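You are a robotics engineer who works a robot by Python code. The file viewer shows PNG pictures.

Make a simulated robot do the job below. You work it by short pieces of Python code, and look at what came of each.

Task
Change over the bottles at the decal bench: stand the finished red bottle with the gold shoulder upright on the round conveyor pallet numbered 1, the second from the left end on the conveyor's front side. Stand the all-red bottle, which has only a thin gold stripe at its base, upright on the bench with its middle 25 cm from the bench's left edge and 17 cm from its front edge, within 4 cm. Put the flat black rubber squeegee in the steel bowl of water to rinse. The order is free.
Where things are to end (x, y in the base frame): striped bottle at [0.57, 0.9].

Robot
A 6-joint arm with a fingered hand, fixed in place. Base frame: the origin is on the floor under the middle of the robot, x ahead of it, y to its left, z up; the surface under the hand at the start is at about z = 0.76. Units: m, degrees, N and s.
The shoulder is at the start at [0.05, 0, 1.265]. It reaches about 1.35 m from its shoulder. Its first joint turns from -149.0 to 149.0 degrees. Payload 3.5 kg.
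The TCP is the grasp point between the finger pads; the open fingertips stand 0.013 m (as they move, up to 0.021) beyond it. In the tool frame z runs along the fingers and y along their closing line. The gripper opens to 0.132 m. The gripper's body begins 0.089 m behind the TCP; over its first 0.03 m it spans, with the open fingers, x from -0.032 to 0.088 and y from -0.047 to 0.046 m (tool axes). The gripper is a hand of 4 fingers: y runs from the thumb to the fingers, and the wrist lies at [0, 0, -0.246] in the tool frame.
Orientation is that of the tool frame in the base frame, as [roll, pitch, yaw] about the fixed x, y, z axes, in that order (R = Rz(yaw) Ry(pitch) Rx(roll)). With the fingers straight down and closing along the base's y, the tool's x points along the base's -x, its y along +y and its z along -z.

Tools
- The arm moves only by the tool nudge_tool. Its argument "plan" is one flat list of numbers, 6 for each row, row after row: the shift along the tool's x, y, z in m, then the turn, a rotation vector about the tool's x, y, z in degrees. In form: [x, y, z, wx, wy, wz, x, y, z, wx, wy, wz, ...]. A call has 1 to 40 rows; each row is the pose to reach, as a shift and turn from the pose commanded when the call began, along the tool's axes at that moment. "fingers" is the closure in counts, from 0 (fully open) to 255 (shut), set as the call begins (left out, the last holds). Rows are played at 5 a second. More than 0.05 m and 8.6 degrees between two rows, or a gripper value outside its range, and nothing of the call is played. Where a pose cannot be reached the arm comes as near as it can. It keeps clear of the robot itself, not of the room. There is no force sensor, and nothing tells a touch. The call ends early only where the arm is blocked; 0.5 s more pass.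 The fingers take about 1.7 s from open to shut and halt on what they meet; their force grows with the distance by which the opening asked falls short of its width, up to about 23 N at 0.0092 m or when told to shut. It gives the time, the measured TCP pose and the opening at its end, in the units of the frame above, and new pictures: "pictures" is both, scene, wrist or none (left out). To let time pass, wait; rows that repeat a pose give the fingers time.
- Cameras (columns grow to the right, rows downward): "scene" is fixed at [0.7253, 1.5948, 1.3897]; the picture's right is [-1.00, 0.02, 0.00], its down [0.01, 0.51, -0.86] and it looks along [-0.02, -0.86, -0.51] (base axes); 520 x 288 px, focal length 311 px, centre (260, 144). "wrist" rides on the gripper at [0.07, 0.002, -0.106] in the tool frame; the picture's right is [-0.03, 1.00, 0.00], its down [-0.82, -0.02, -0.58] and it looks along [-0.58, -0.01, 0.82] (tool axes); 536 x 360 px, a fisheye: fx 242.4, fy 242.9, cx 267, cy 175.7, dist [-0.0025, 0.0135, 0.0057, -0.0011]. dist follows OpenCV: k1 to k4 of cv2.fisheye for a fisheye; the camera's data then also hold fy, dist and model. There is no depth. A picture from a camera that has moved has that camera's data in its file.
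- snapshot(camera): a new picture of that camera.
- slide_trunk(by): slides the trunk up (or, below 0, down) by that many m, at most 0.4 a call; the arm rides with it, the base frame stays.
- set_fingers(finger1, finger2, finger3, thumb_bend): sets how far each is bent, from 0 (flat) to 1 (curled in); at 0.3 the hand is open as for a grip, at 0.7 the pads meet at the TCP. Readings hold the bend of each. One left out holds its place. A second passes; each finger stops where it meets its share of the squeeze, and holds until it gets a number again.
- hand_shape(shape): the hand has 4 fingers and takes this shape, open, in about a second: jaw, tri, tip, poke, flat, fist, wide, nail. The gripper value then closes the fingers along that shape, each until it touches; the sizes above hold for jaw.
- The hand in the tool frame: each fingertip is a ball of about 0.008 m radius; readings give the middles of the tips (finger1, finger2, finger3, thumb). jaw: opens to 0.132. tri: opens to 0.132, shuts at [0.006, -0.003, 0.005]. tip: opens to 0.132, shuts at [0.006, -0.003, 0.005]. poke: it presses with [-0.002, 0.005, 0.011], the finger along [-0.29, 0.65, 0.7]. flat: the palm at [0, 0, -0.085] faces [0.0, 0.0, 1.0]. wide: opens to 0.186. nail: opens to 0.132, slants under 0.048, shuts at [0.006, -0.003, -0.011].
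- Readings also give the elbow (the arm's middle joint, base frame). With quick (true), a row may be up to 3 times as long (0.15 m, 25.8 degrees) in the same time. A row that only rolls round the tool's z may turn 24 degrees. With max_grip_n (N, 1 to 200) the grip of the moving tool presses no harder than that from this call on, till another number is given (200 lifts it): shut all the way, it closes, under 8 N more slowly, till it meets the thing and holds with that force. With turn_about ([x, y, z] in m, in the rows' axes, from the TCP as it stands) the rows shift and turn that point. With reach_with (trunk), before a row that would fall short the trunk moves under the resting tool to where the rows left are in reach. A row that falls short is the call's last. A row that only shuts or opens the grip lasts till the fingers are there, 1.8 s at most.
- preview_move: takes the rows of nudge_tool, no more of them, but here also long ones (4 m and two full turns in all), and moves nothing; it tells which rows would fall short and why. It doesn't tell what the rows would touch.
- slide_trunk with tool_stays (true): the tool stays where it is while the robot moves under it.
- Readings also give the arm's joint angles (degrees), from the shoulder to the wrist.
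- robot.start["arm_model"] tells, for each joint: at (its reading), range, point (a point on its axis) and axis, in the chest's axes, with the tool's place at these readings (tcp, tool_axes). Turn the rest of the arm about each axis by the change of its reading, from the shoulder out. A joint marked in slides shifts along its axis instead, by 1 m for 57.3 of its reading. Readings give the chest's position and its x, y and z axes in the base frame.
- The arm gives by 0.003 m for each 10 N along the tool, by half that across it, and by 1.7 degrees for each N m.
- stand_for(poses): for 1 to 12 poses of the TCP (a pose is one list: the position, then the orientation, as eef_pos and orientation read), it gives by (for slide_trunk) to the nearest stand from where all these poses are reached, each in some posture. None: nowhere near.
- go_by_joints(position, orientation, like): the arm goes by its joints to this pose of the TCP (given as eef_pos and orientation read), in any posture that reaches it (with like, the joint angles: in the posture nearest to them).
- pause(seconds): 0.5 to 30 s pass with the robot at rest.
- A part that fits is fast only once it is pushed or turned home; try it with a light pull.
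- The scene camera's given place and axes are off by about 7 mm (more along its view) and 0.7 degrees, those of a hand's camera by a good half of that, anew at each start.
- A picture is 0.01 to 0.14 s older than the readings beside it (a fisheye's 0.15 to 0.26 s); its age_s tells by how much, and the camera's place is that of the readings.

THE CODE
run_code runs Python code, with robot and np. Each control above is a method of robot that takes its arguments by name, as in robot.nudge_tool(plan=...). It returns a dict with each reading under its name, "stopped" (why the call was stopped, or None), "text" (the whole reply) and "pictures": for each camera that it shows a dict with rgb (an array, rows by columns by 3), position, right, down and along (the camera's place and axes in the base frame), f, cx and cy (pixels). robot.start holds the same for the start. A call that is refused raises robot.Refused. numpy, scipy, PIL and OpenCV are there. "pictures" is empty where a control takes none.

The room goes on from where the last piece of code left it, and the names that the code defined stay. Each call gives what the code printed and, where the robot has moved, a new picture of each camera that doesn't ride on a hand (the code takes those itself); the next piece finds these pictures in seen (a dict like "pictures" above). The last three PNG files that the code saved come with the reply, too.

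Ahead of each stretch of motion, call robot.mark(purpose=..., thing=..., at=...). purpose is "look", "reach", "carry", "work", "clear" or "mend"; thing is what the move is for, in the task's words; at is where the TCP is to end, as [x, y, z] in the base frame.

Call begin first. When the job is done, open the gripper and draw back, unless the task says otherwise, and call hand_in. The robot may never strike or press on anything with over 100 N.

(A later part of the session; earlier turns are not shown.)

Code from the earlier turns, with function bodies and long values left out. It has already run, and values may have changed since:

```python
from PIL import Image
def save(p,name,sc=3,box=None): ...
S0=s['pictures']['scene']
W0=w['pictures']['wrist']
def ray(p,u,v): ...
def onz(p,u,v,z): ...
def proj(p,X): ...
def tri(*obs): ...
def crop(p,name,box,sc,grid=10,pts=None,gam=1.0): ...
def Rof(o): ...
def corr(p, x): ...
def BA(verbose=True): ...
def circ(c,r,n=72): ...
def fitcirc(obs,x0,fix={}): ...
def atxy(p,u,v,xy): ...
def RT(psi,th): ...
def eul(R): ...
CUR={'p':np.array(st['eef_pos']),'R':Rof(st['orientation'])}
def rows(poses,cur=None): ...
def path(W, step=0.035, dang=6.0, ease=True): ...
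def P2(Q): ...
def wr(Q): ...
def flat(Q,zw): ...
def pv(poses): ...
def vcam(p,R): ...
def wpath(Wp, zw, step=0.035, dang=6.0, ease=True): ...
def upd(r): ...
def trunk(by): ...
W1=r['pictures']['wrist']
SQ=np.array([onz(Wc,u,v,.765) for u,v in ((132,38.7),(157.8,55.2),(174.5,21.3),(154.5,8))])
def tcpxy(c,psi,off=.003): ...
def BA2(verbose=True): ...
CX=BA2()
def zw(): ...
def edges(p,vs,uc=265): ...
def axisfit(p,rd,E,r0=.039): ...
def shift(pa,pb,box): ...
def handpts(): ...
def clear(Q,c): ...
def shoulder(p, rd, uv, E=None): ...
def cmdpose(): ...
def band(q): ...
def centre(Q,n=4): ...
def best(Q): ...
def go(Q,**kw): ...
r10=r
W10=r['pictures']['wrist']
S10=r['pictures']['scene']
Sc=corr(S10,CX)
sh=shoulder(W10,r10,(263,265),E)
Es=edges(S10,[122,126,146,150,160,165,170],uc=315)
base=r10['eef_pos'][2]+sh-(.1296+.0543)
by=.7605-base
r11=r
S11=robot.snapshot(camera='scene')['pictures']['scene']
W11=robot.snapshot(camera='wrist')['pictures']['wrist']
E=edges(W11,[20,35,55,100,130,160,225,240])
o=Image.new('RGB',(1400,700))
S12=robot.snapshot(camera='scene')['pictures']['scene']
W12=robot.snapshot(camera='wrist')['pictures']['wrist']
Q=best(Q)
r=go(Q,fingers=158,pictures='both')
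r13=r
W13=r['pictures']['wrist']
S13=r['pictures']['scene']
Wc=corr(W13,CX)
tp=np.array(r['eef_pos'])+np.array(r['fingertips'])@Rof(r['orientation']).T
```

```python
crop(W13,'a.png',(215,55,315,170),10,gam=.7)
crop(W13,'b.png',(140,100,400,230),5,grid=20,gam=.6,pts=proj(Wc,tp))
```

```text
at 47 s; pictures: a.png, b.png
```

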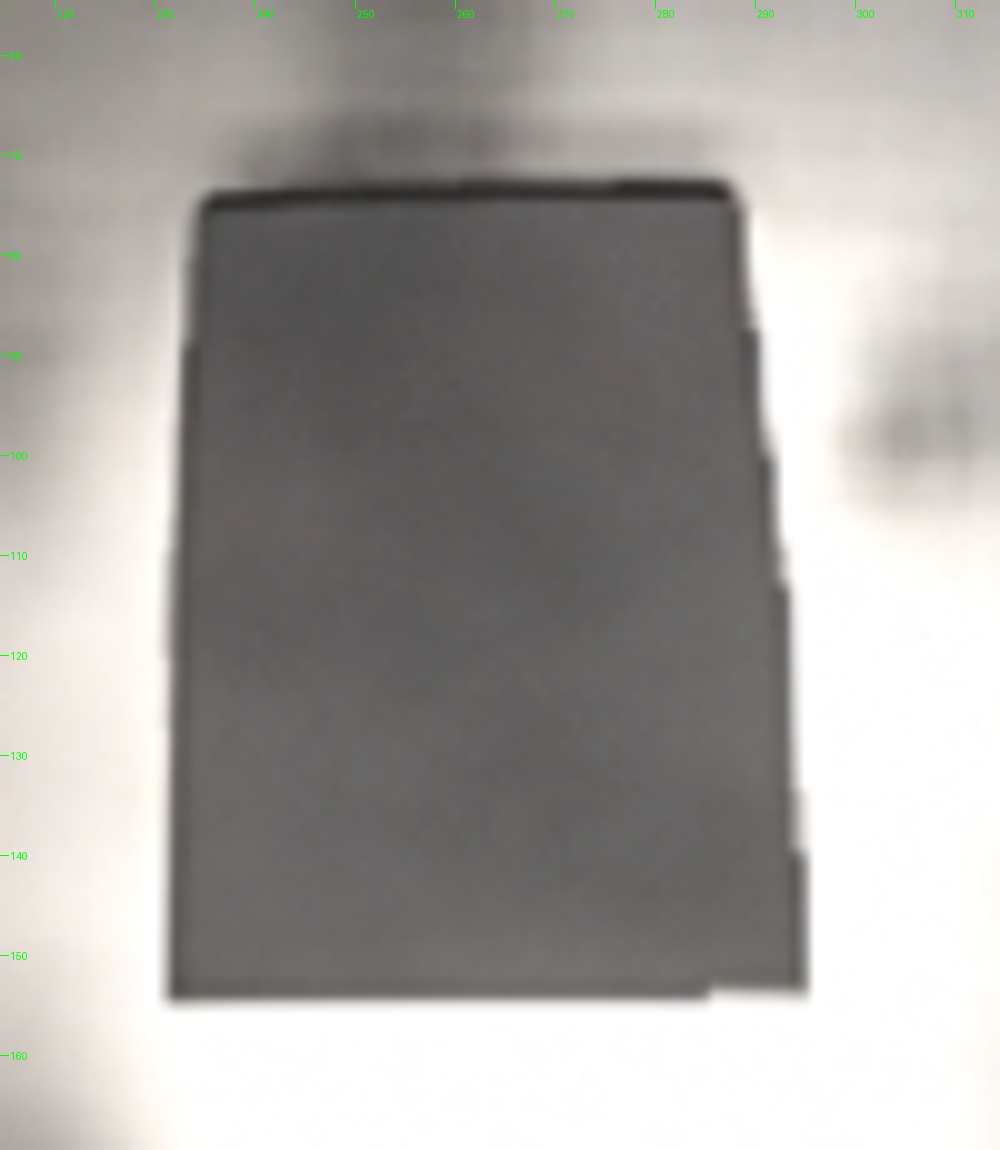

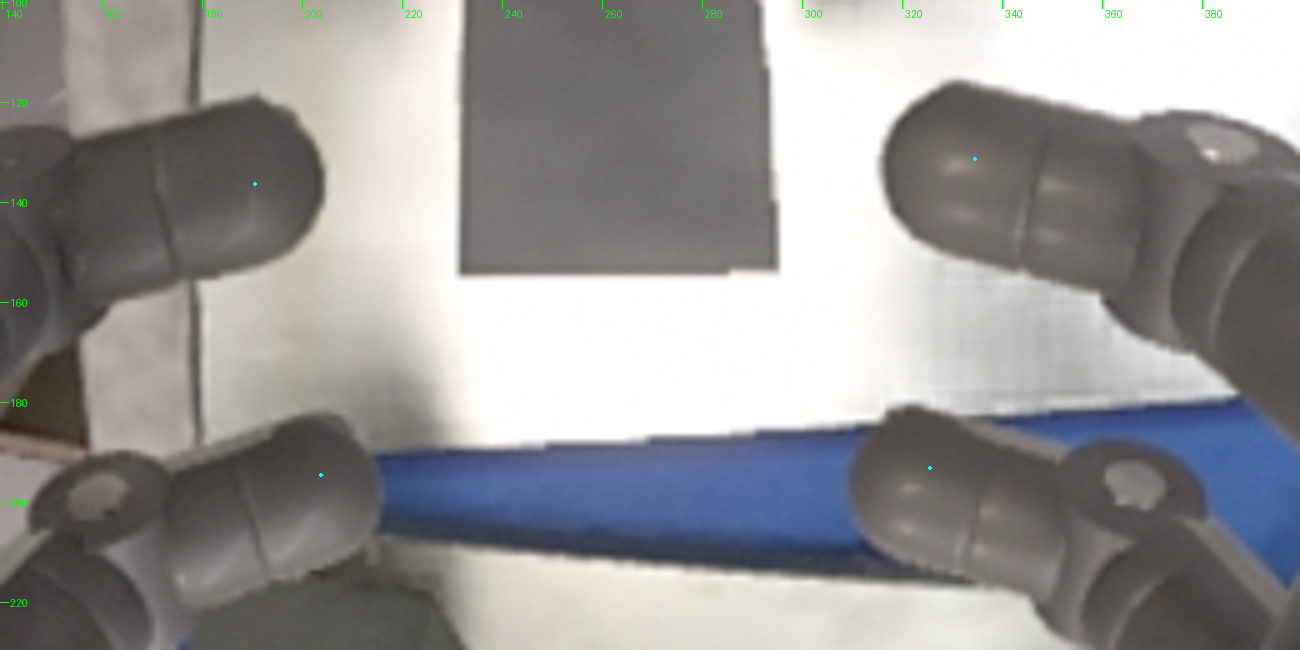

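```python
W1c=corr(W1,CX);R13=Rof(r13['orientation']);p13=np.array(r13['eef_pos'])
for n,a,b in (('A',(131.5,38.7),(231,154.6)),('B',(157.8,55.5),(295.3,153.8)),('Ctop',(174.5,21.3),(288.4,74.6)),('Dtop',(154.5,8),(234,75.6)),('Cbot',(175.5,19.3),(287.5,72.3)),('Dbot',(155.5,6.2),(235,73.3))):
    X,e=tri((W1c,*a),(Wc,*b));print(n,X,e,R13.T@(X-p13),'| at .765',R13.T@(onz(Wc,*b,.765)-p13))
print('stain',tri((W1c,202.5,22.5),(Wc,346.5,39)))
print('bench z from the bottles', r11['eef_pos'][2]+shoulder(W11,r11,(263,268.5),edges(W11,[20,35,55,100,160,225,240]))-.1839)
```

```text
A [0.4726 0.1739 0.7572] [0.0002, 0.0002] [-0.0387 -0.0298  0.0699] | at .765 [-0.0344 -0.0283  0.0622]
B [0.5247 0.1883 0.7639] [0.0003, 0.0003] [-0.0352  0.0242  0.0633] | at .765 [-0.0348  0.024   0.0622]
Ctop [0.5048 0.2506 0.7673] [0.0001, 0.0001] [0.0299 0.0173 0.0599] | at .765 [0.0295 0.0175 0.0622]
Dtop [0.4685 0.2433 0.767 ] [0.0005, 0.0005] [ 0.0301 -0.0197  0.0602] | at .765 [ 0.0299 -0.0204  0.0622]
Cbot [0.5039 0.2516 0.7627] [0.0005, 0.0005] [0.031  0.0166 0.0645] | at .765 [0.0312 0.0168 0.0622]
Dbot [0.4678 0.2442 0.7623] [0.0002, 0.0002] [ 0.0311 -0.0202  0.0649] | at .765 [ 0.0316 -0.0196  0.0622]
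stain (array([0.5334, 0.2847, 0.7817]), [0.0001, 0.0001])
bench z from the bottles 0.7621776757046199
at 47 s; pictures: none, as the robot has not moved
```

```python
r=robot.nudge_tool(plan=[.007,-.0008,0,0,0,0]);upd(r)
CUR['p']=CUR['p']+CUR['R']@[.007,-.0008,0]
r=trunk(.772-r['eef_pos'][2]);r14=r;print(r['fingertips'])
W14=robot.snapshot(camera='wrist')['pictures']['wrist'];Wc=corr(W14,CX)
R14=Rof(r['orientation']);p14=np.array(r['eef_pos']);tp=p14+np.array(r['fingertips'])@R14.T
low=tp.copy();low[:,2]=.767
crop(W14,'w.png',(150,50,380,260),5,grid=20,gam=.7,pts=np.vstack([proj(Wc,tp)]+[proj(Wc,circ(l,.0075,24)) for l in low]))
```

```text
{'stopped': None, 't': 47.9, 'eef_pos': [0.4922, 0.2234, 0.8285], 'orientation': [180.0, 0.1, 101.7], 'grip_width': 0.0505, 'bend': [0.58, 0.58, 0.58, 0.4], 'joint angles': [-27.0, 0.0, 0.1, 0.7, -0.1, -90.0, 15.3], 'chest position': [-0.0, -0.0004, 1.0732]}
{'stopped': None, 't': 49.1, 'eef_pos': [0.4913, 0.2238, 0.7715], 'orientation': [180.0, 0.0, 101.7], 'grip_width': 0.0505, 'bend': [0.58, 0.58, 0.58, 0.4], 'joint angles': [-26.9, 0.0, 0.1, 0.7, 0.0, -90.0, 15.3], 'chest position': [-0.0003, -0.0003, 1.0173]}
err [0.0008 0.0004 0.0006]
[[0.0183, 0.0335, -0.0084], [-0.0179, 0.0332, -0.0085], [-0.0174, -0.0326, -0.0088], [0.0177, -0.0328, -0.0092]]
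at 49 s; pictures: scene, w.png
```

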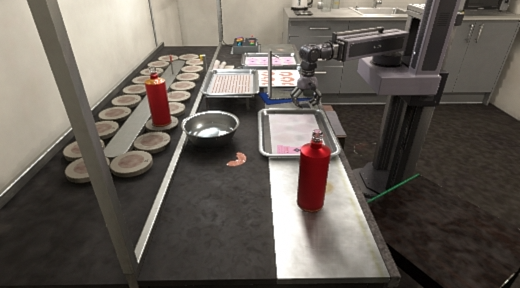

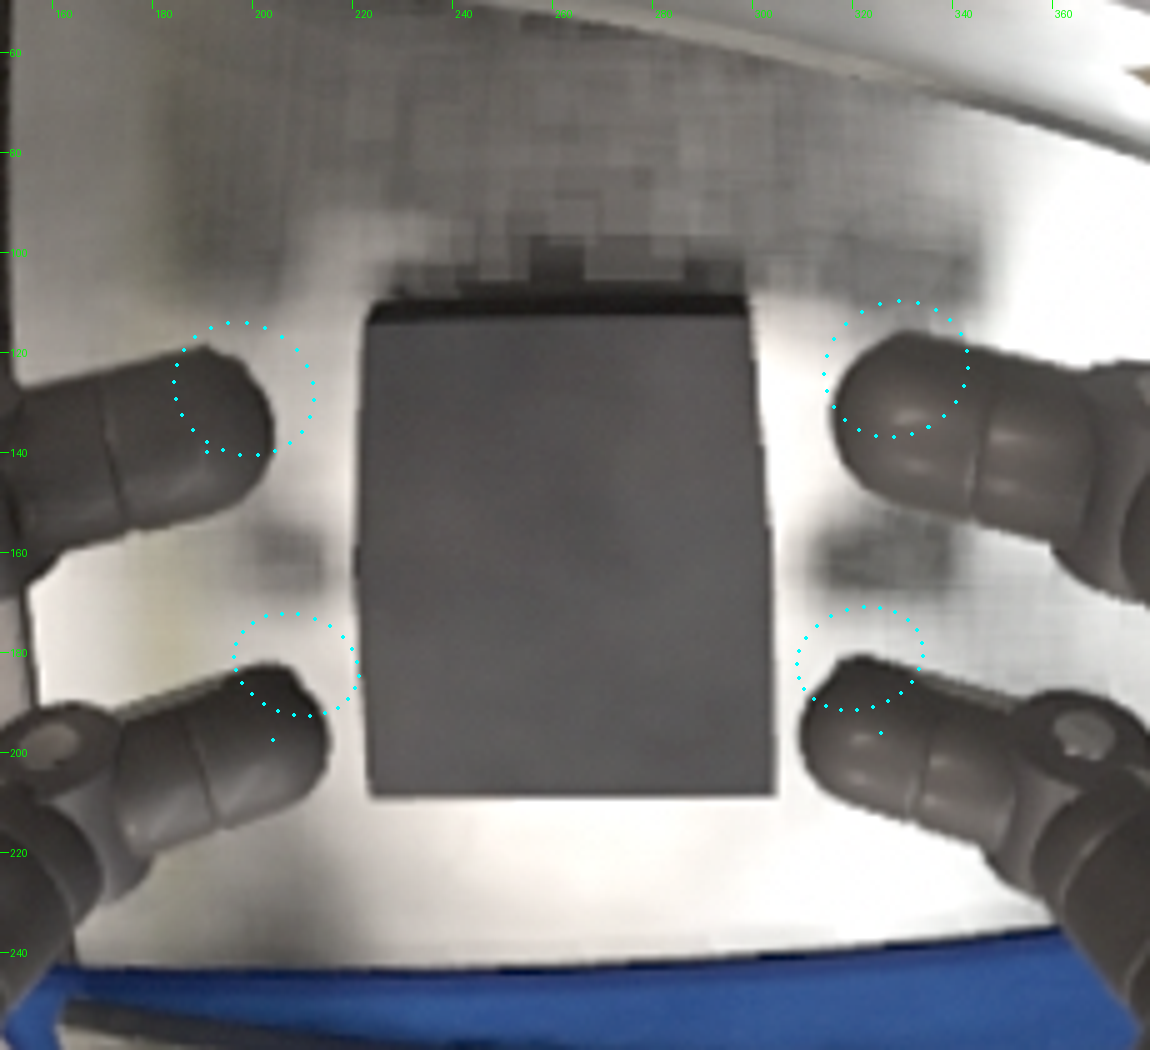

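```python
r=trunk(-.0122);print(r['fingertips'])
W15=robot.snapshot(camera='wrist')['pictures']['wrist']
r=robot.nudge_tool(plan=[0,0,0,0,0,0],fingers=255,max_grip_n=5,pictures='wrist');upd(r);print(r['fingertips'])
W16=r['pictures']['wrist']
crop(W15,'a.png',(150,70,380,260),4,grid=20,gam=.7);crop(W16,'b.png',(150,70,380,260),4,grid=20,gam=.7)
```

```text
{'stopped': None, 't': 49.8, 'eef_pos': [0.4909, 0.2248, 0.7591], 'orientation': [179.9, 0.0, 101.7], 'grip_width': 0.05, 'bend': [0.58, 0.58, 0.58, 0.4], 'joint angles': [-27.0, 0.0, 0.1, 0.7, 0.0, -89.9, 15.3], 'chest position': [0.0005, -0.0001, 1.0053]}
err [0.0004 0.0014 0.0004]
[[0.0181, 0.0335, -0.0097], [-0.018, 0.0324, -0.01], [-0.018, -0.0337, -0.01], [0.0177, -0.0328, -0.0092]]
{'stopped': None, 't': 50.5, 'eef_pos': [0.491, 0.2248, 0.7589], 'orientation': [180.0, 0.0, 101.7], 'grip_width': 0.0424, 'bend': [0.63, 0.59, 0.59, 0.49], 'joint angles': [-26.9, 0.0, 0.1, 0.7, 0.0, -90.0, 15.3], 'chest position': [0.0009, 0.0001, 1.0053]}
[[0.0184, 0.0262, -0.0109], [-0.0182, 0.0322, -0.0103], [-0.0185, -0.0316, -0.0107], [0.0182, -0.0263, -0.0107]]
at 51 s; pictures: scene, a.png, b.png
```

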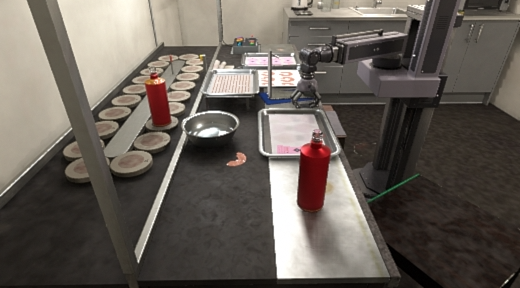

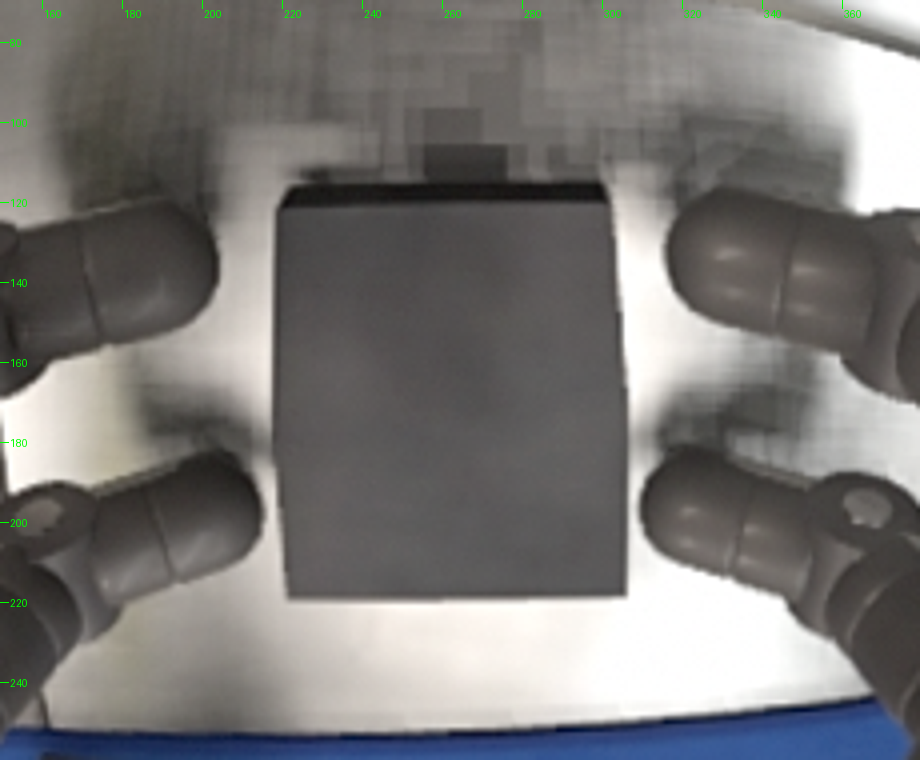

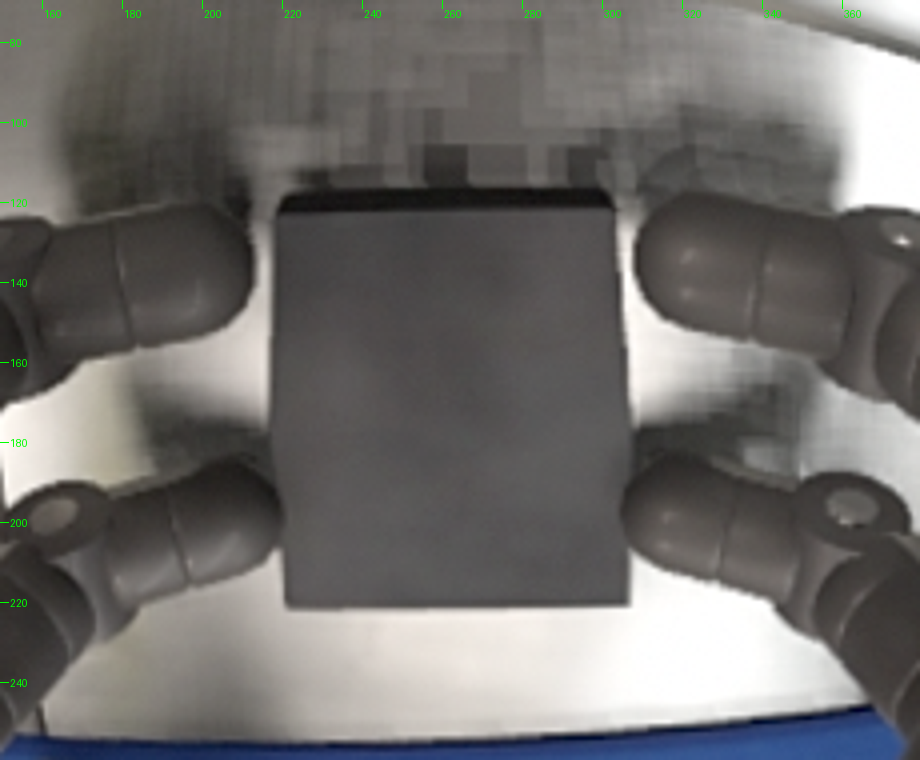

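```python
s_=robot.snapshot(camera='wrist');W16=s_['pictures']['wrist'];print(s_.get('fingertips'),s_.get('grip_width'))
robot.mark(purpose='carry',thing='flat black rubber squeegee',at=[.90,.53,.82])
r=trunk(.025);print(r['fingertips'])
W17=robot.snapshot(camera='wrist')['pictures']['wrist']
crop(W16,'a.png',(150,70,380,260),4,grid=20,gam=.7);crop(W17,'b.png',(150,70,380,260),4,grid=20,gam=.7)
```

```text
None None
{'stopped': None, 't': 51.5, 'eef_pos': [0.4926, 0.2239, 0.7841], 'orientation': [180.0, 0.0, 101.7], 'grip_width': 0.0359, 'bend': [0.64, 0.65, 0.65, 0.49], 'joint angles': [-26.9, 0.0, 0.1, 0.7, 0.0, -90.0, 15.2], 'chest position': [-0.0001, -0.0002, 1.0307]}
err [0.0021 0.0005 0.0004]
[[0.0179, 0.0253, -0.0116], [-0.0183, 0.025, -0.0126], [-0.0182, -0.0246, -0.012], [0.0182, -0.0263, -0.0107]]
at 52 s; pictures: scene, a.png, b.png
```

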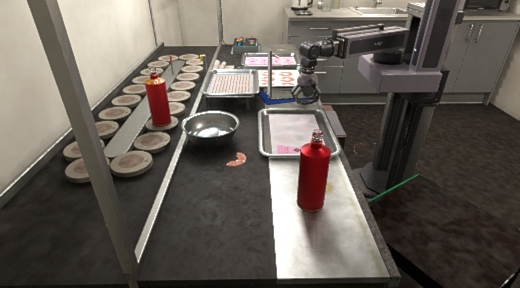

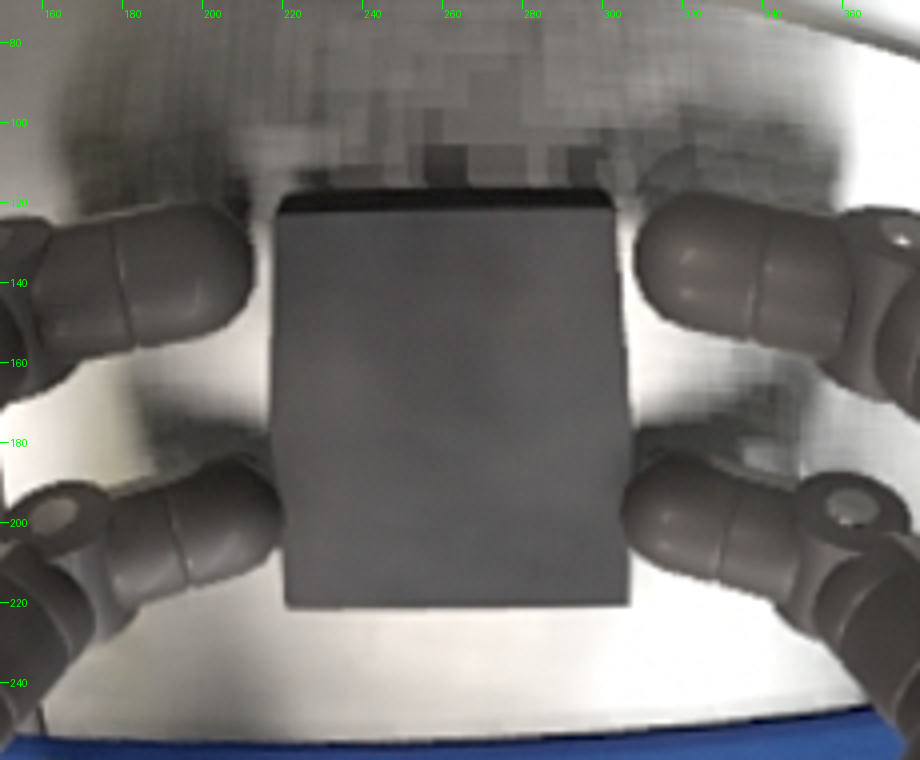

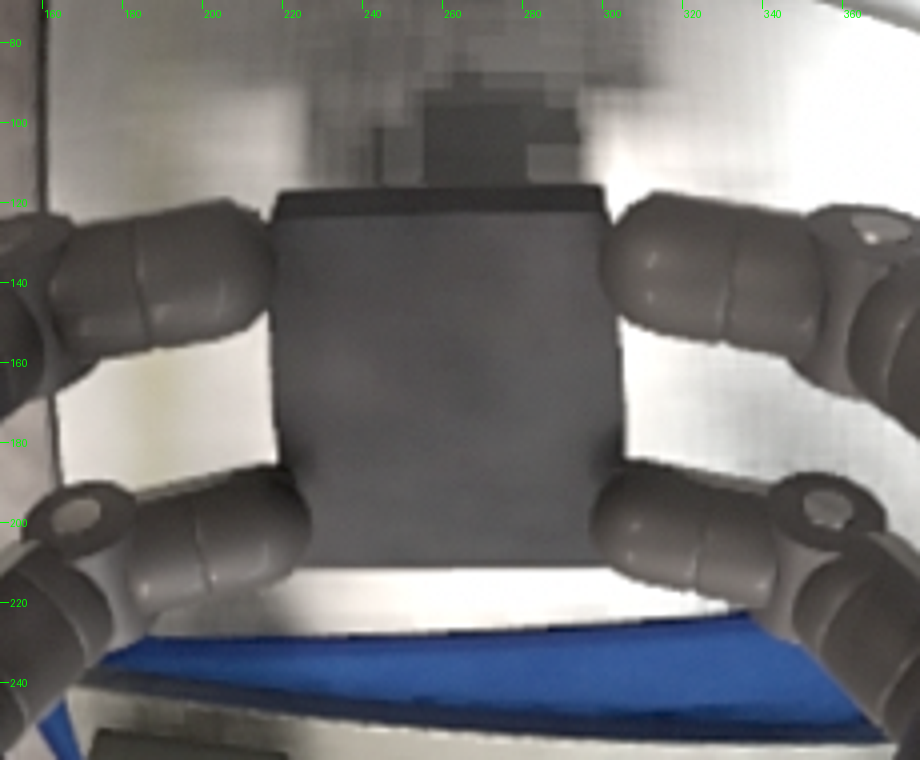

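```python
W18=robot.snapshot(camera='wrist')['pictures']['wrist']
print(shift(W17,W18,(225,108,295,135)),shift(W17,W18,(235,200,290,220)))
W=corr(W0,CX);W1c=corr(W1,CX);S=corr(S0,CX)
BW=[.902,.5313]
crop(W0,'a.png',(260,140,400,260),9,gam=.8,pts=proj(W,circ([*BW,.838],.11)))
crop(W1,'b.png',(400,80,510,190),8,gam=.8)
crop(S0,'c.png',(175,100,245,150),14,gam=.7)
```

```text
(0.999, array([0.011 , 0.0218], dtype=float32)) (1.0, array([2.9016, 0.027 ], dtype=float32))
at 52 s; pictures: a.png, b.png, c.png
```

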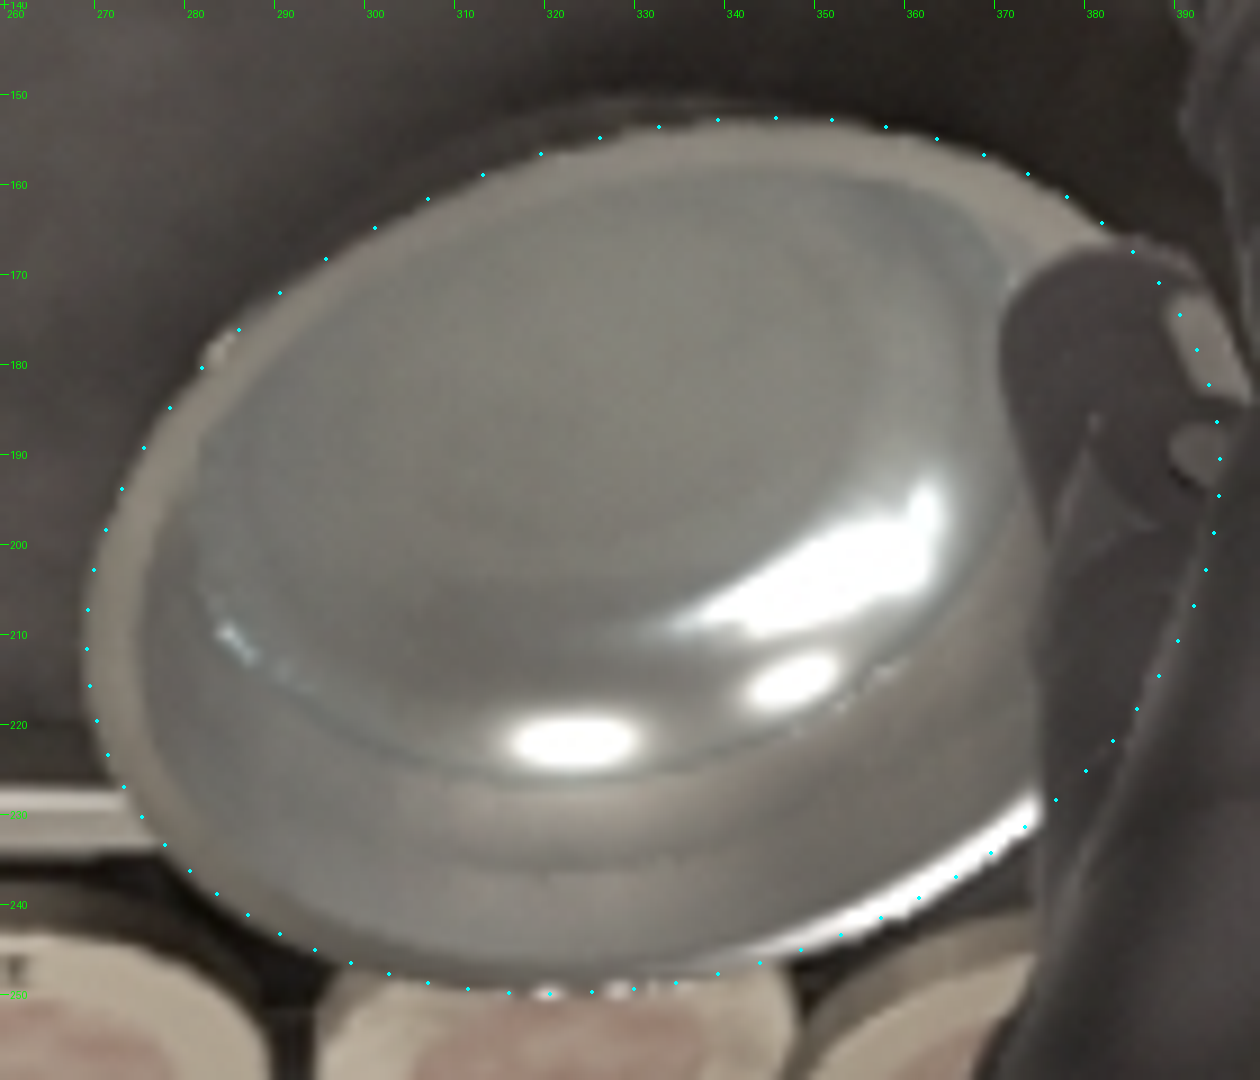

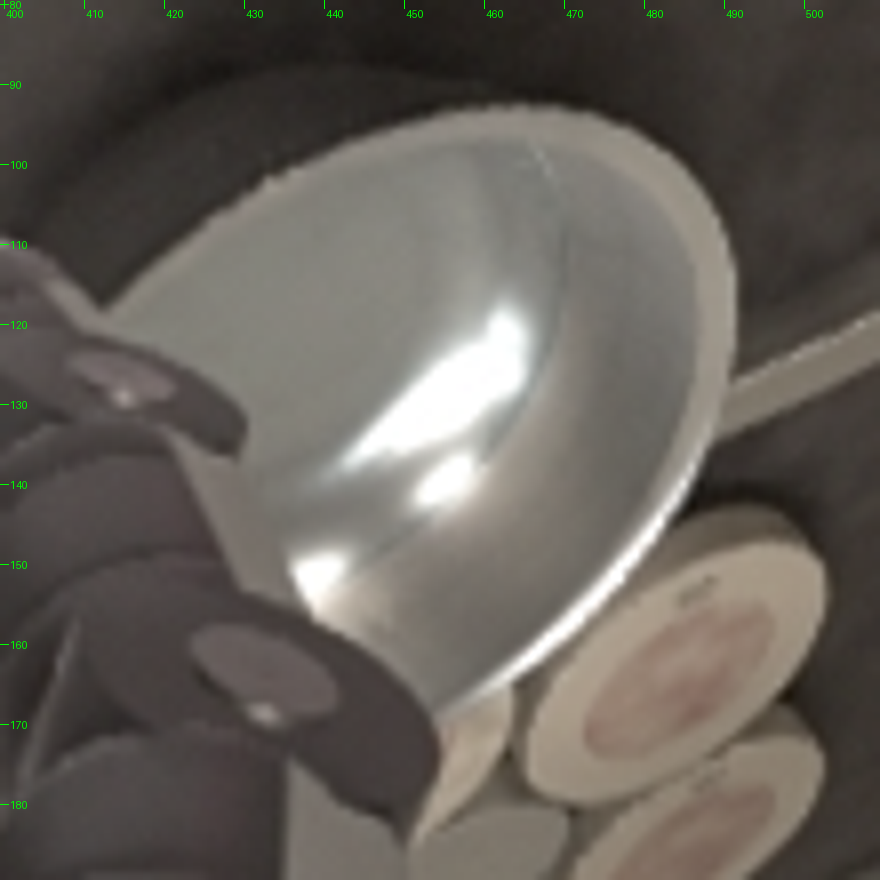

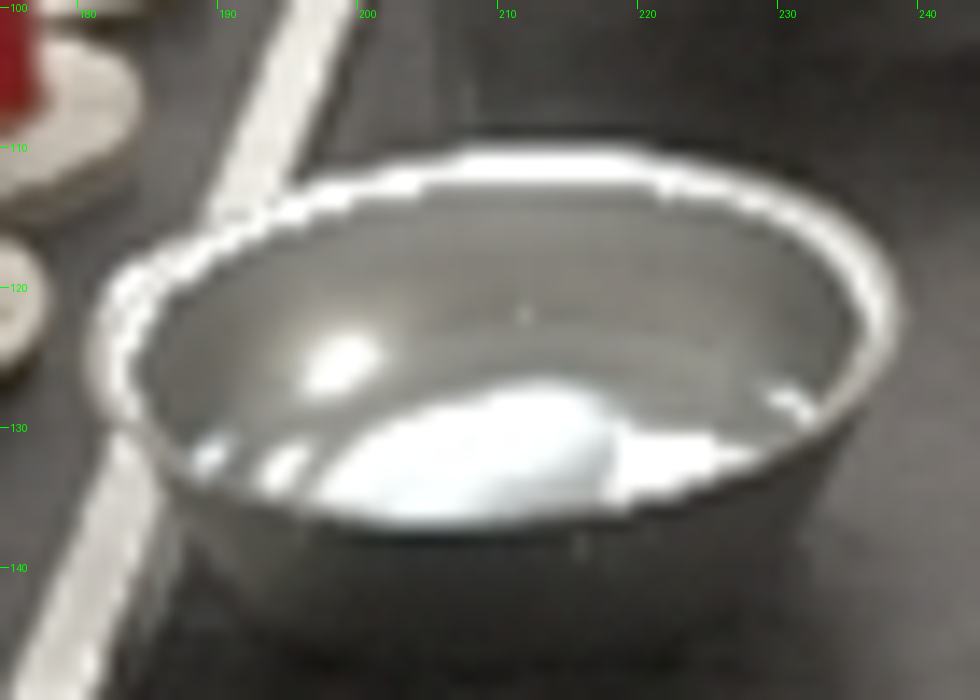

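```python
print('water',fitcirc([(W,[(281.5,200),(284,210),(292,218),(305,224),(322,226.5),(340,224),(356,215.5),(368,204),(373,190),(371,170)]),(W1c,[(465,97.5),(469,105),(470,113),(467,126),(460,138),(450,148),(443,152)])],[.902,.531,.80,.09]))
r=trunk(.105);print(r['fingertips'])
W19=robot.snapshot(camera='wrist')['pictures']['wrist'];S19=robot.snapshot(camera='scene')['pictures']['scene']
crop(W19,'b.png',(150,70,380,260),4,grid=20,gam=.7);crop(S19,'a.png',(270,30,350,115),10,gam=.8)
```

```text
water (array([0.9032, 0.5299, 0.795 , 0.0875]), array([-0.3,  0.7, -0. , -0.7, -0.5,  0.4,  0.3,  0.7, -0.4,  0.1,  0.1,
       -0.2, -0.3, -0.2,  0.1,  0.4, -0.2]))
{'stopped': None, 't': 53.3, 'eef_pos': [0.4917, 0.2239, 0.8894], 'orientation': [180.0, 0.0, 101.7], 'grip_width': 0.0348, 'bend': [0.64, 0.65, 0.65, 0.5], 'joint angles': [-26.9, 0.0, 0.2, 0.7, 0.0, -90.0, 15.3], 'chest position': [0.001, 0.0014, 1.1352]}
err [0.0012 0.0005 0.0007]
[[0.0179, 0.0253, -0.0116], [-0.0183, 0.025, -0.0126], [-0.0173, -0.024, -0.0113], [0.0182, -0.0256, -0.0098]]
at 53 s; pictures: scene, b.png, a.png
```

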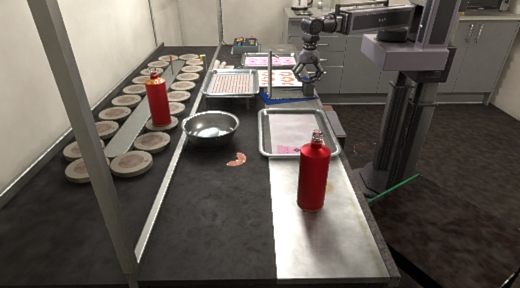

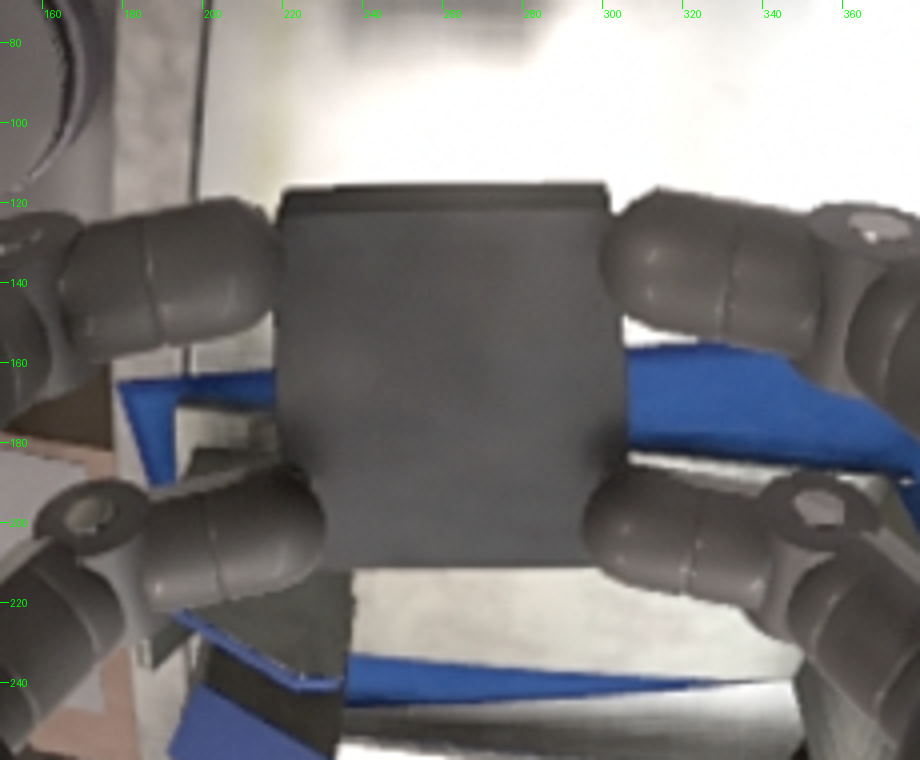

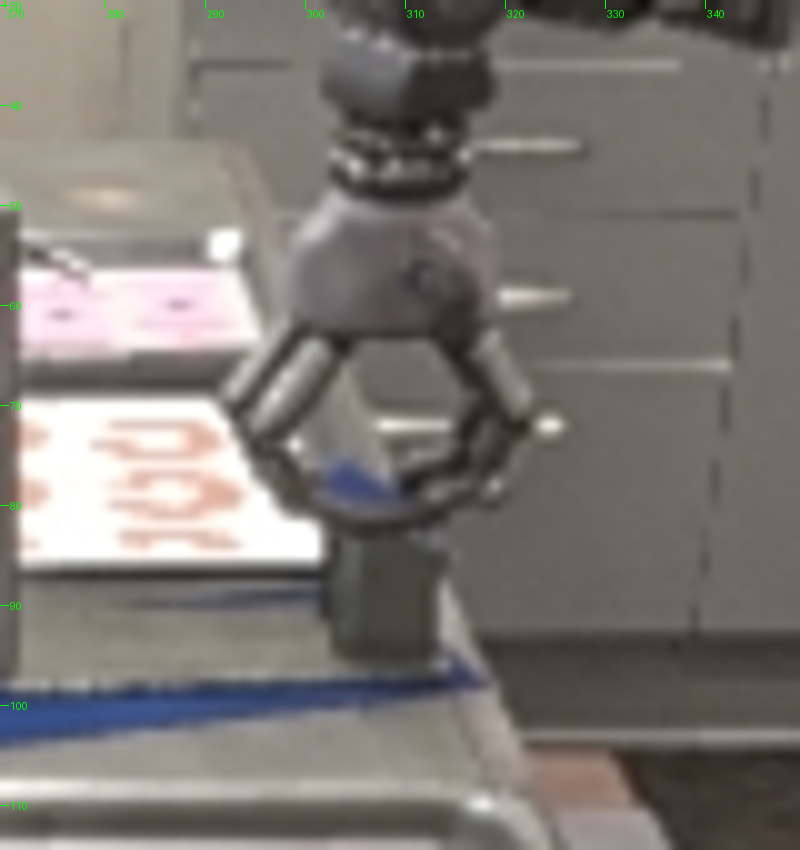

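```python
CUR['p'],CUR['R']=cmdpose();print(CUR['p'],eul(CUR['R']),zw())
Q=wpath([[CUR['p'][0],CUR['p'][1],-78.4,90],[.69,.39,-78.4,90],[.902,.533,-78.4,90]],zw(),step=.032)
Q=best(Q)
r=go(Q,pictures='both');print(r['fingertips']);r20=r
W20=r['pictures']['wrist'];S20=r['pictures']['scene'];Wc=corr(W20,CX)
crop(W20,'w.png',(0,0,536,360),2,grid=50,pts=proj(Wc,circ([*BW,.838],.11)))
crop(S20,'a.png',(160,30,260,150),8,gam=.8)
```

```text
[0.4911 0.2243 0.8892] [-180.        0.      101.4972] 1.135175
ok offsets [-0.0015 -0.    ]
{'stopped': None, 't': 57.4, 'eef_pos': [0.9029, 0.5318, 0.8886], 'orientation': [-179.9, 0.0, 101.7], 'grip_width': 0.0348, 'bend': [0.64, 0.65, 0.65, 0.5], 'joint angles': [-32.0, 0.0, 14.8, 15.3, 0.0, -90.1, 20.3], 'chest position': [0.001, 0.0013, 1.1352]}
err [ 0.0009 -0.0012  0.0002]
[[0.0179, 0.0253, -0.0116], [-0.0183, 0.025, -0.0126], [-0.0173, -0.024, -0.0113], [0.0182, -0.0256, -0.0098]]
at 57 s; pictures: scene, w.png, a.png
```

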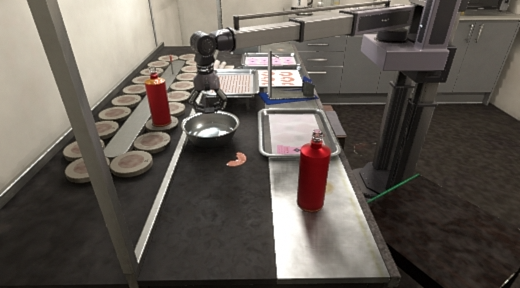

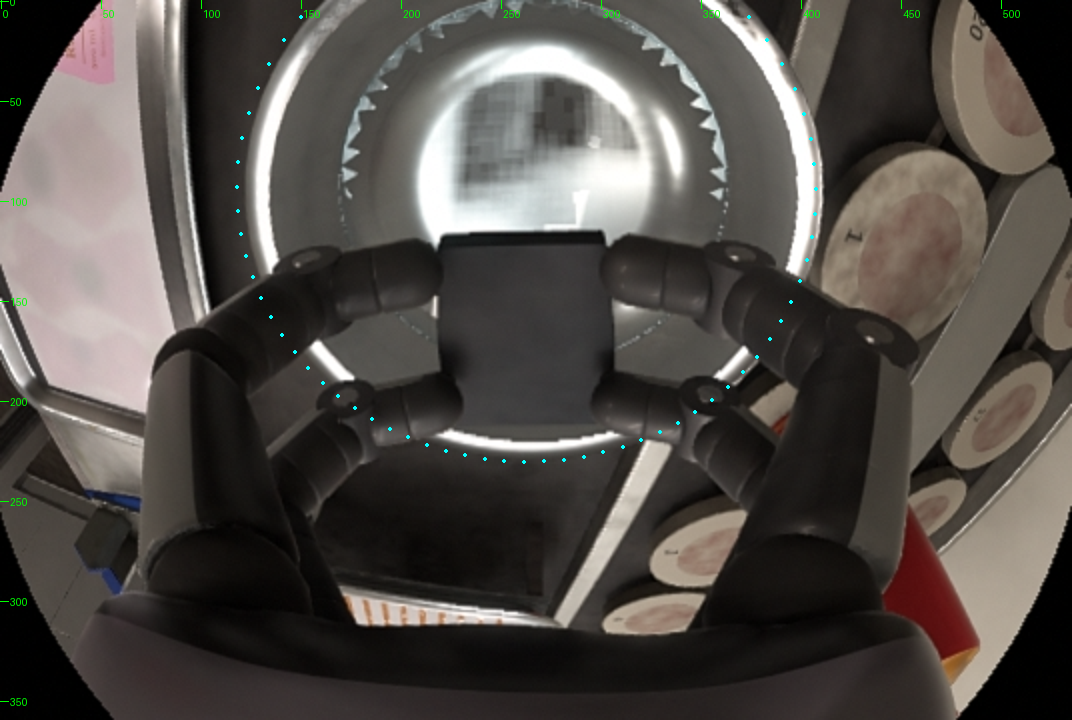

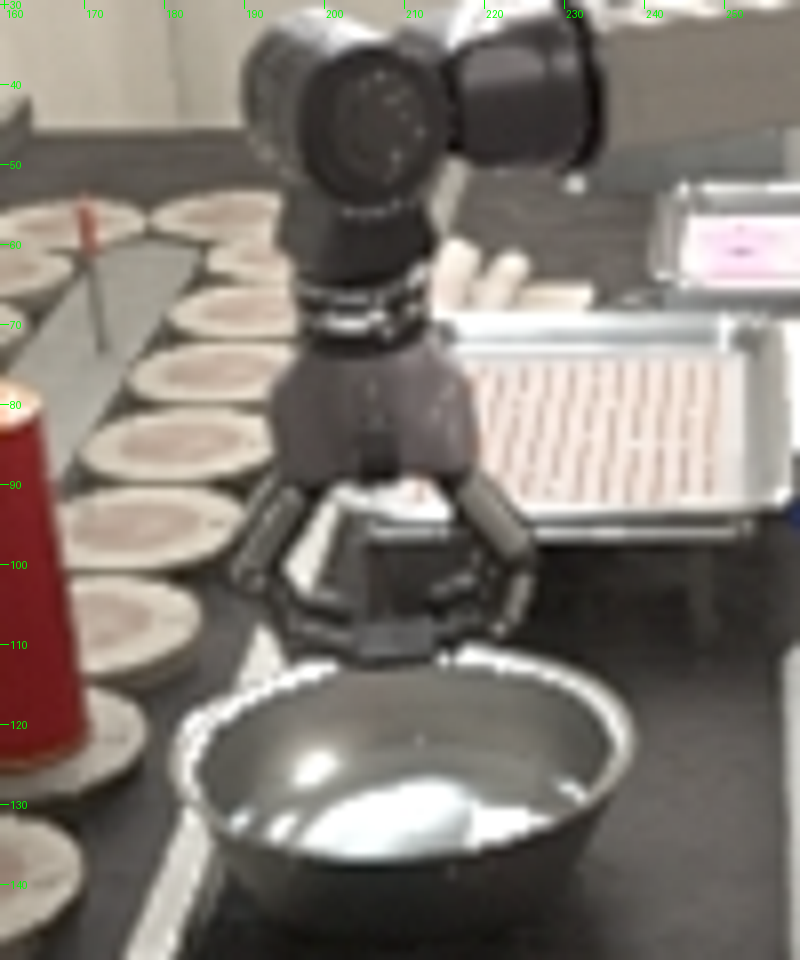

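```python
print('label 1 at',onz(Wc,426.5,118.5,.776),'pallet centre',onz(Wc,454,124,.776),'label 20',onz(Wc,488,12,.776),'label 3',onz(Wc,335,277,.776))
crop(W20,'c.png',(380,0,536,200),5,grid=20,gam=.8)
r=trunk(.785-r20['eef_pos'][2]);print(r['fingertips'])
W21=robot.snapshot(camera='wrist')['pictures']['wrist'];S21=robot.snapshot(camera='scene')['pictures']['scene']
crop(W21,'w.png',(0,0,536,360),2,grid=50)
crop(S21,'a.png',(160,50,260,150),8,gam=.8)
```

```text
label 1 at [1.0808 0.5522 0.776 ] pallet centre [1.1254 0.5581 0.776 ] label 20 [1.1123 0.6942 0.776 ] label 3 [1.0821 0.248  0.776 ]
{'stopped': None, 't': 59.2, 'eef_pos': [0.9027, 0.5319, 0.7853], 'orientation': [180.0, 0.0, 101.7], 'grip_width': 0.0338, 'bend': [0.64, 0.66, 0.66, 0.5], 'joint angles': [-32.0, 0.0, 14.8, 15.3, 0.0, -90.0, 20.3], 'chest position': [-0.0005, -0.0001, 1.0317]}
err [ 0.0007 -0.0011  0.0005]
[[0.0176, 0.0247, -0.0097], [-0.0181, 0.0229, -0.0132], [-0.0177, -0.0228, -0.0121], [0.0182, -0.0256, -0.0098]]
at 59 s; pictures: scene, c.png, w.png, a.png
```

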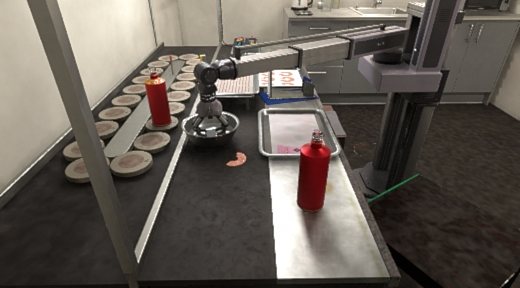

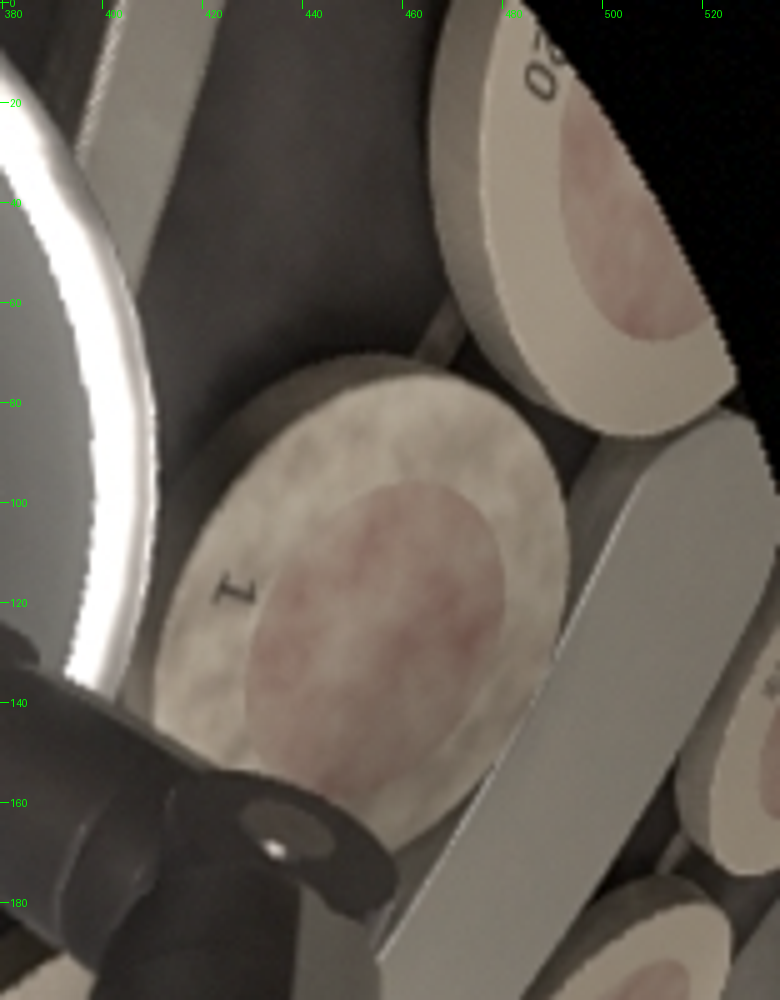

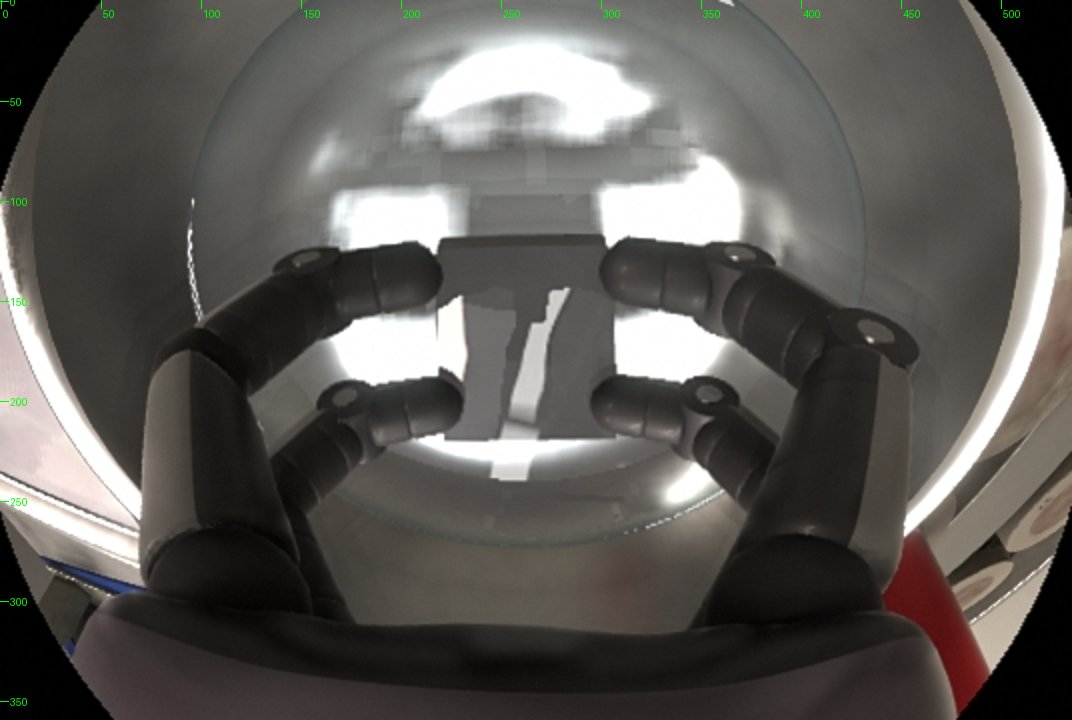

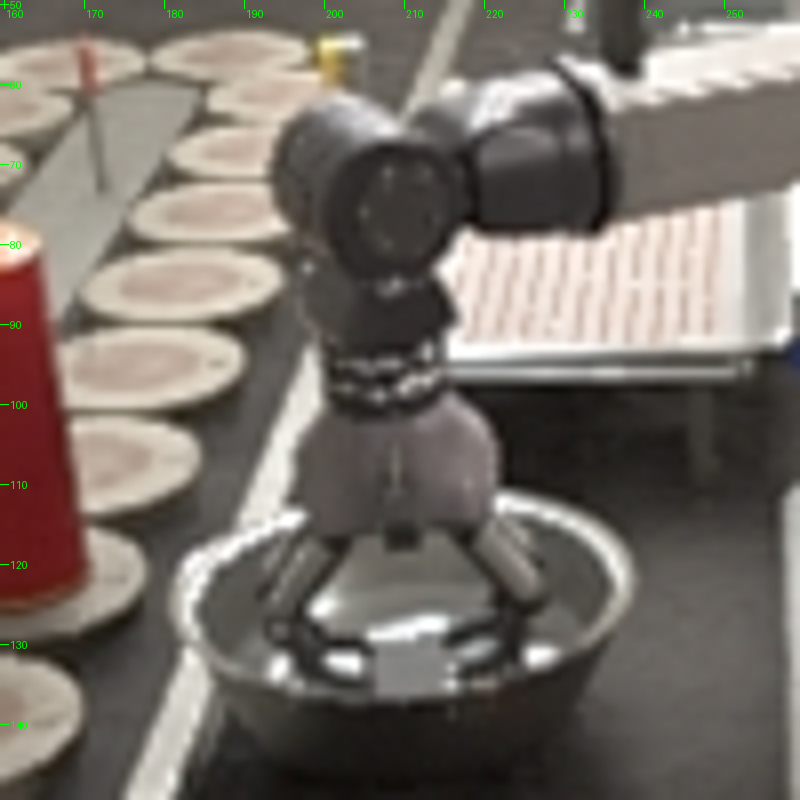

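```python
robot.mark(purpose='clear',thing='flat black rubber squeegee',at=[.903,.532,.827])
r=robot.nudge_tool(plan=[0,0,0,0,0,0],fingers=148);upd(r);print(r['fingertips'])
r=trunk(.0415);r22=r
W22=robot.snapshot(camera='wrist')['pictures']['wrist'];S22=robot.snapshot(camera='scene')['pictures']['scene']
crop(W22,'w.png',(0,0,536,360),2,grid=50)
print(fitcirc([(corr(W20,CX),[(463,74.5),(480,80),(491,96),(493,115),(488,135),(478,155),(445,78),(428,92),(415,115),(410.5,138)])],[1.128,.552,.776,.068],{2:.776}))
```

```text
{'stopped': None, 't': 60.3, 'eef_pos': [0.9027, 0.5319, 0.7853], 'orientation': [180.0, 0.0, 101.7], 'grip_width': 0.0547, 'bend': [0.55, 0.55, 0.55, 0.4], 'joint angles': [-32.0, 0.0, 14.8, 15.3, 0.0, -90.0, 20.3], 'chest position': [-0.0005, -0.0001, 1.0317]}
[[0.0184, 0.0358, -0.0054], [-0.0184, 0.0362, -0.0062], [-0.0177, -0.0355, -0.0063], [0.0182, -0.0355, -0.0074]]
{'stopped': None, 't': 61.4, 'eef_pos': [0.9014, 0.5322, 0.8278], 'orientation': [180.0, 0.0, 101.7], 'grip_width': 0.0553, 'bend': [0.55, 0.55, 0.55, 0.4], 'joint angles': [-32.0, 0.0, 14.8, 15.3, 0.0, -90.0, 20.3], 'chest position': [0.0002, -0.0005, 1.074]}
err [-0.0006 -0.0008  0.0015]
(array([1.1319, 0.5525, 0.776 , 0.0684]), array([-0.5, -0.5, -0.2, -0.2, -0.3,  1.4,  1. ,  0.9, -0. , -1.1]))
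at 61 s; pictures: scene, w.png
```

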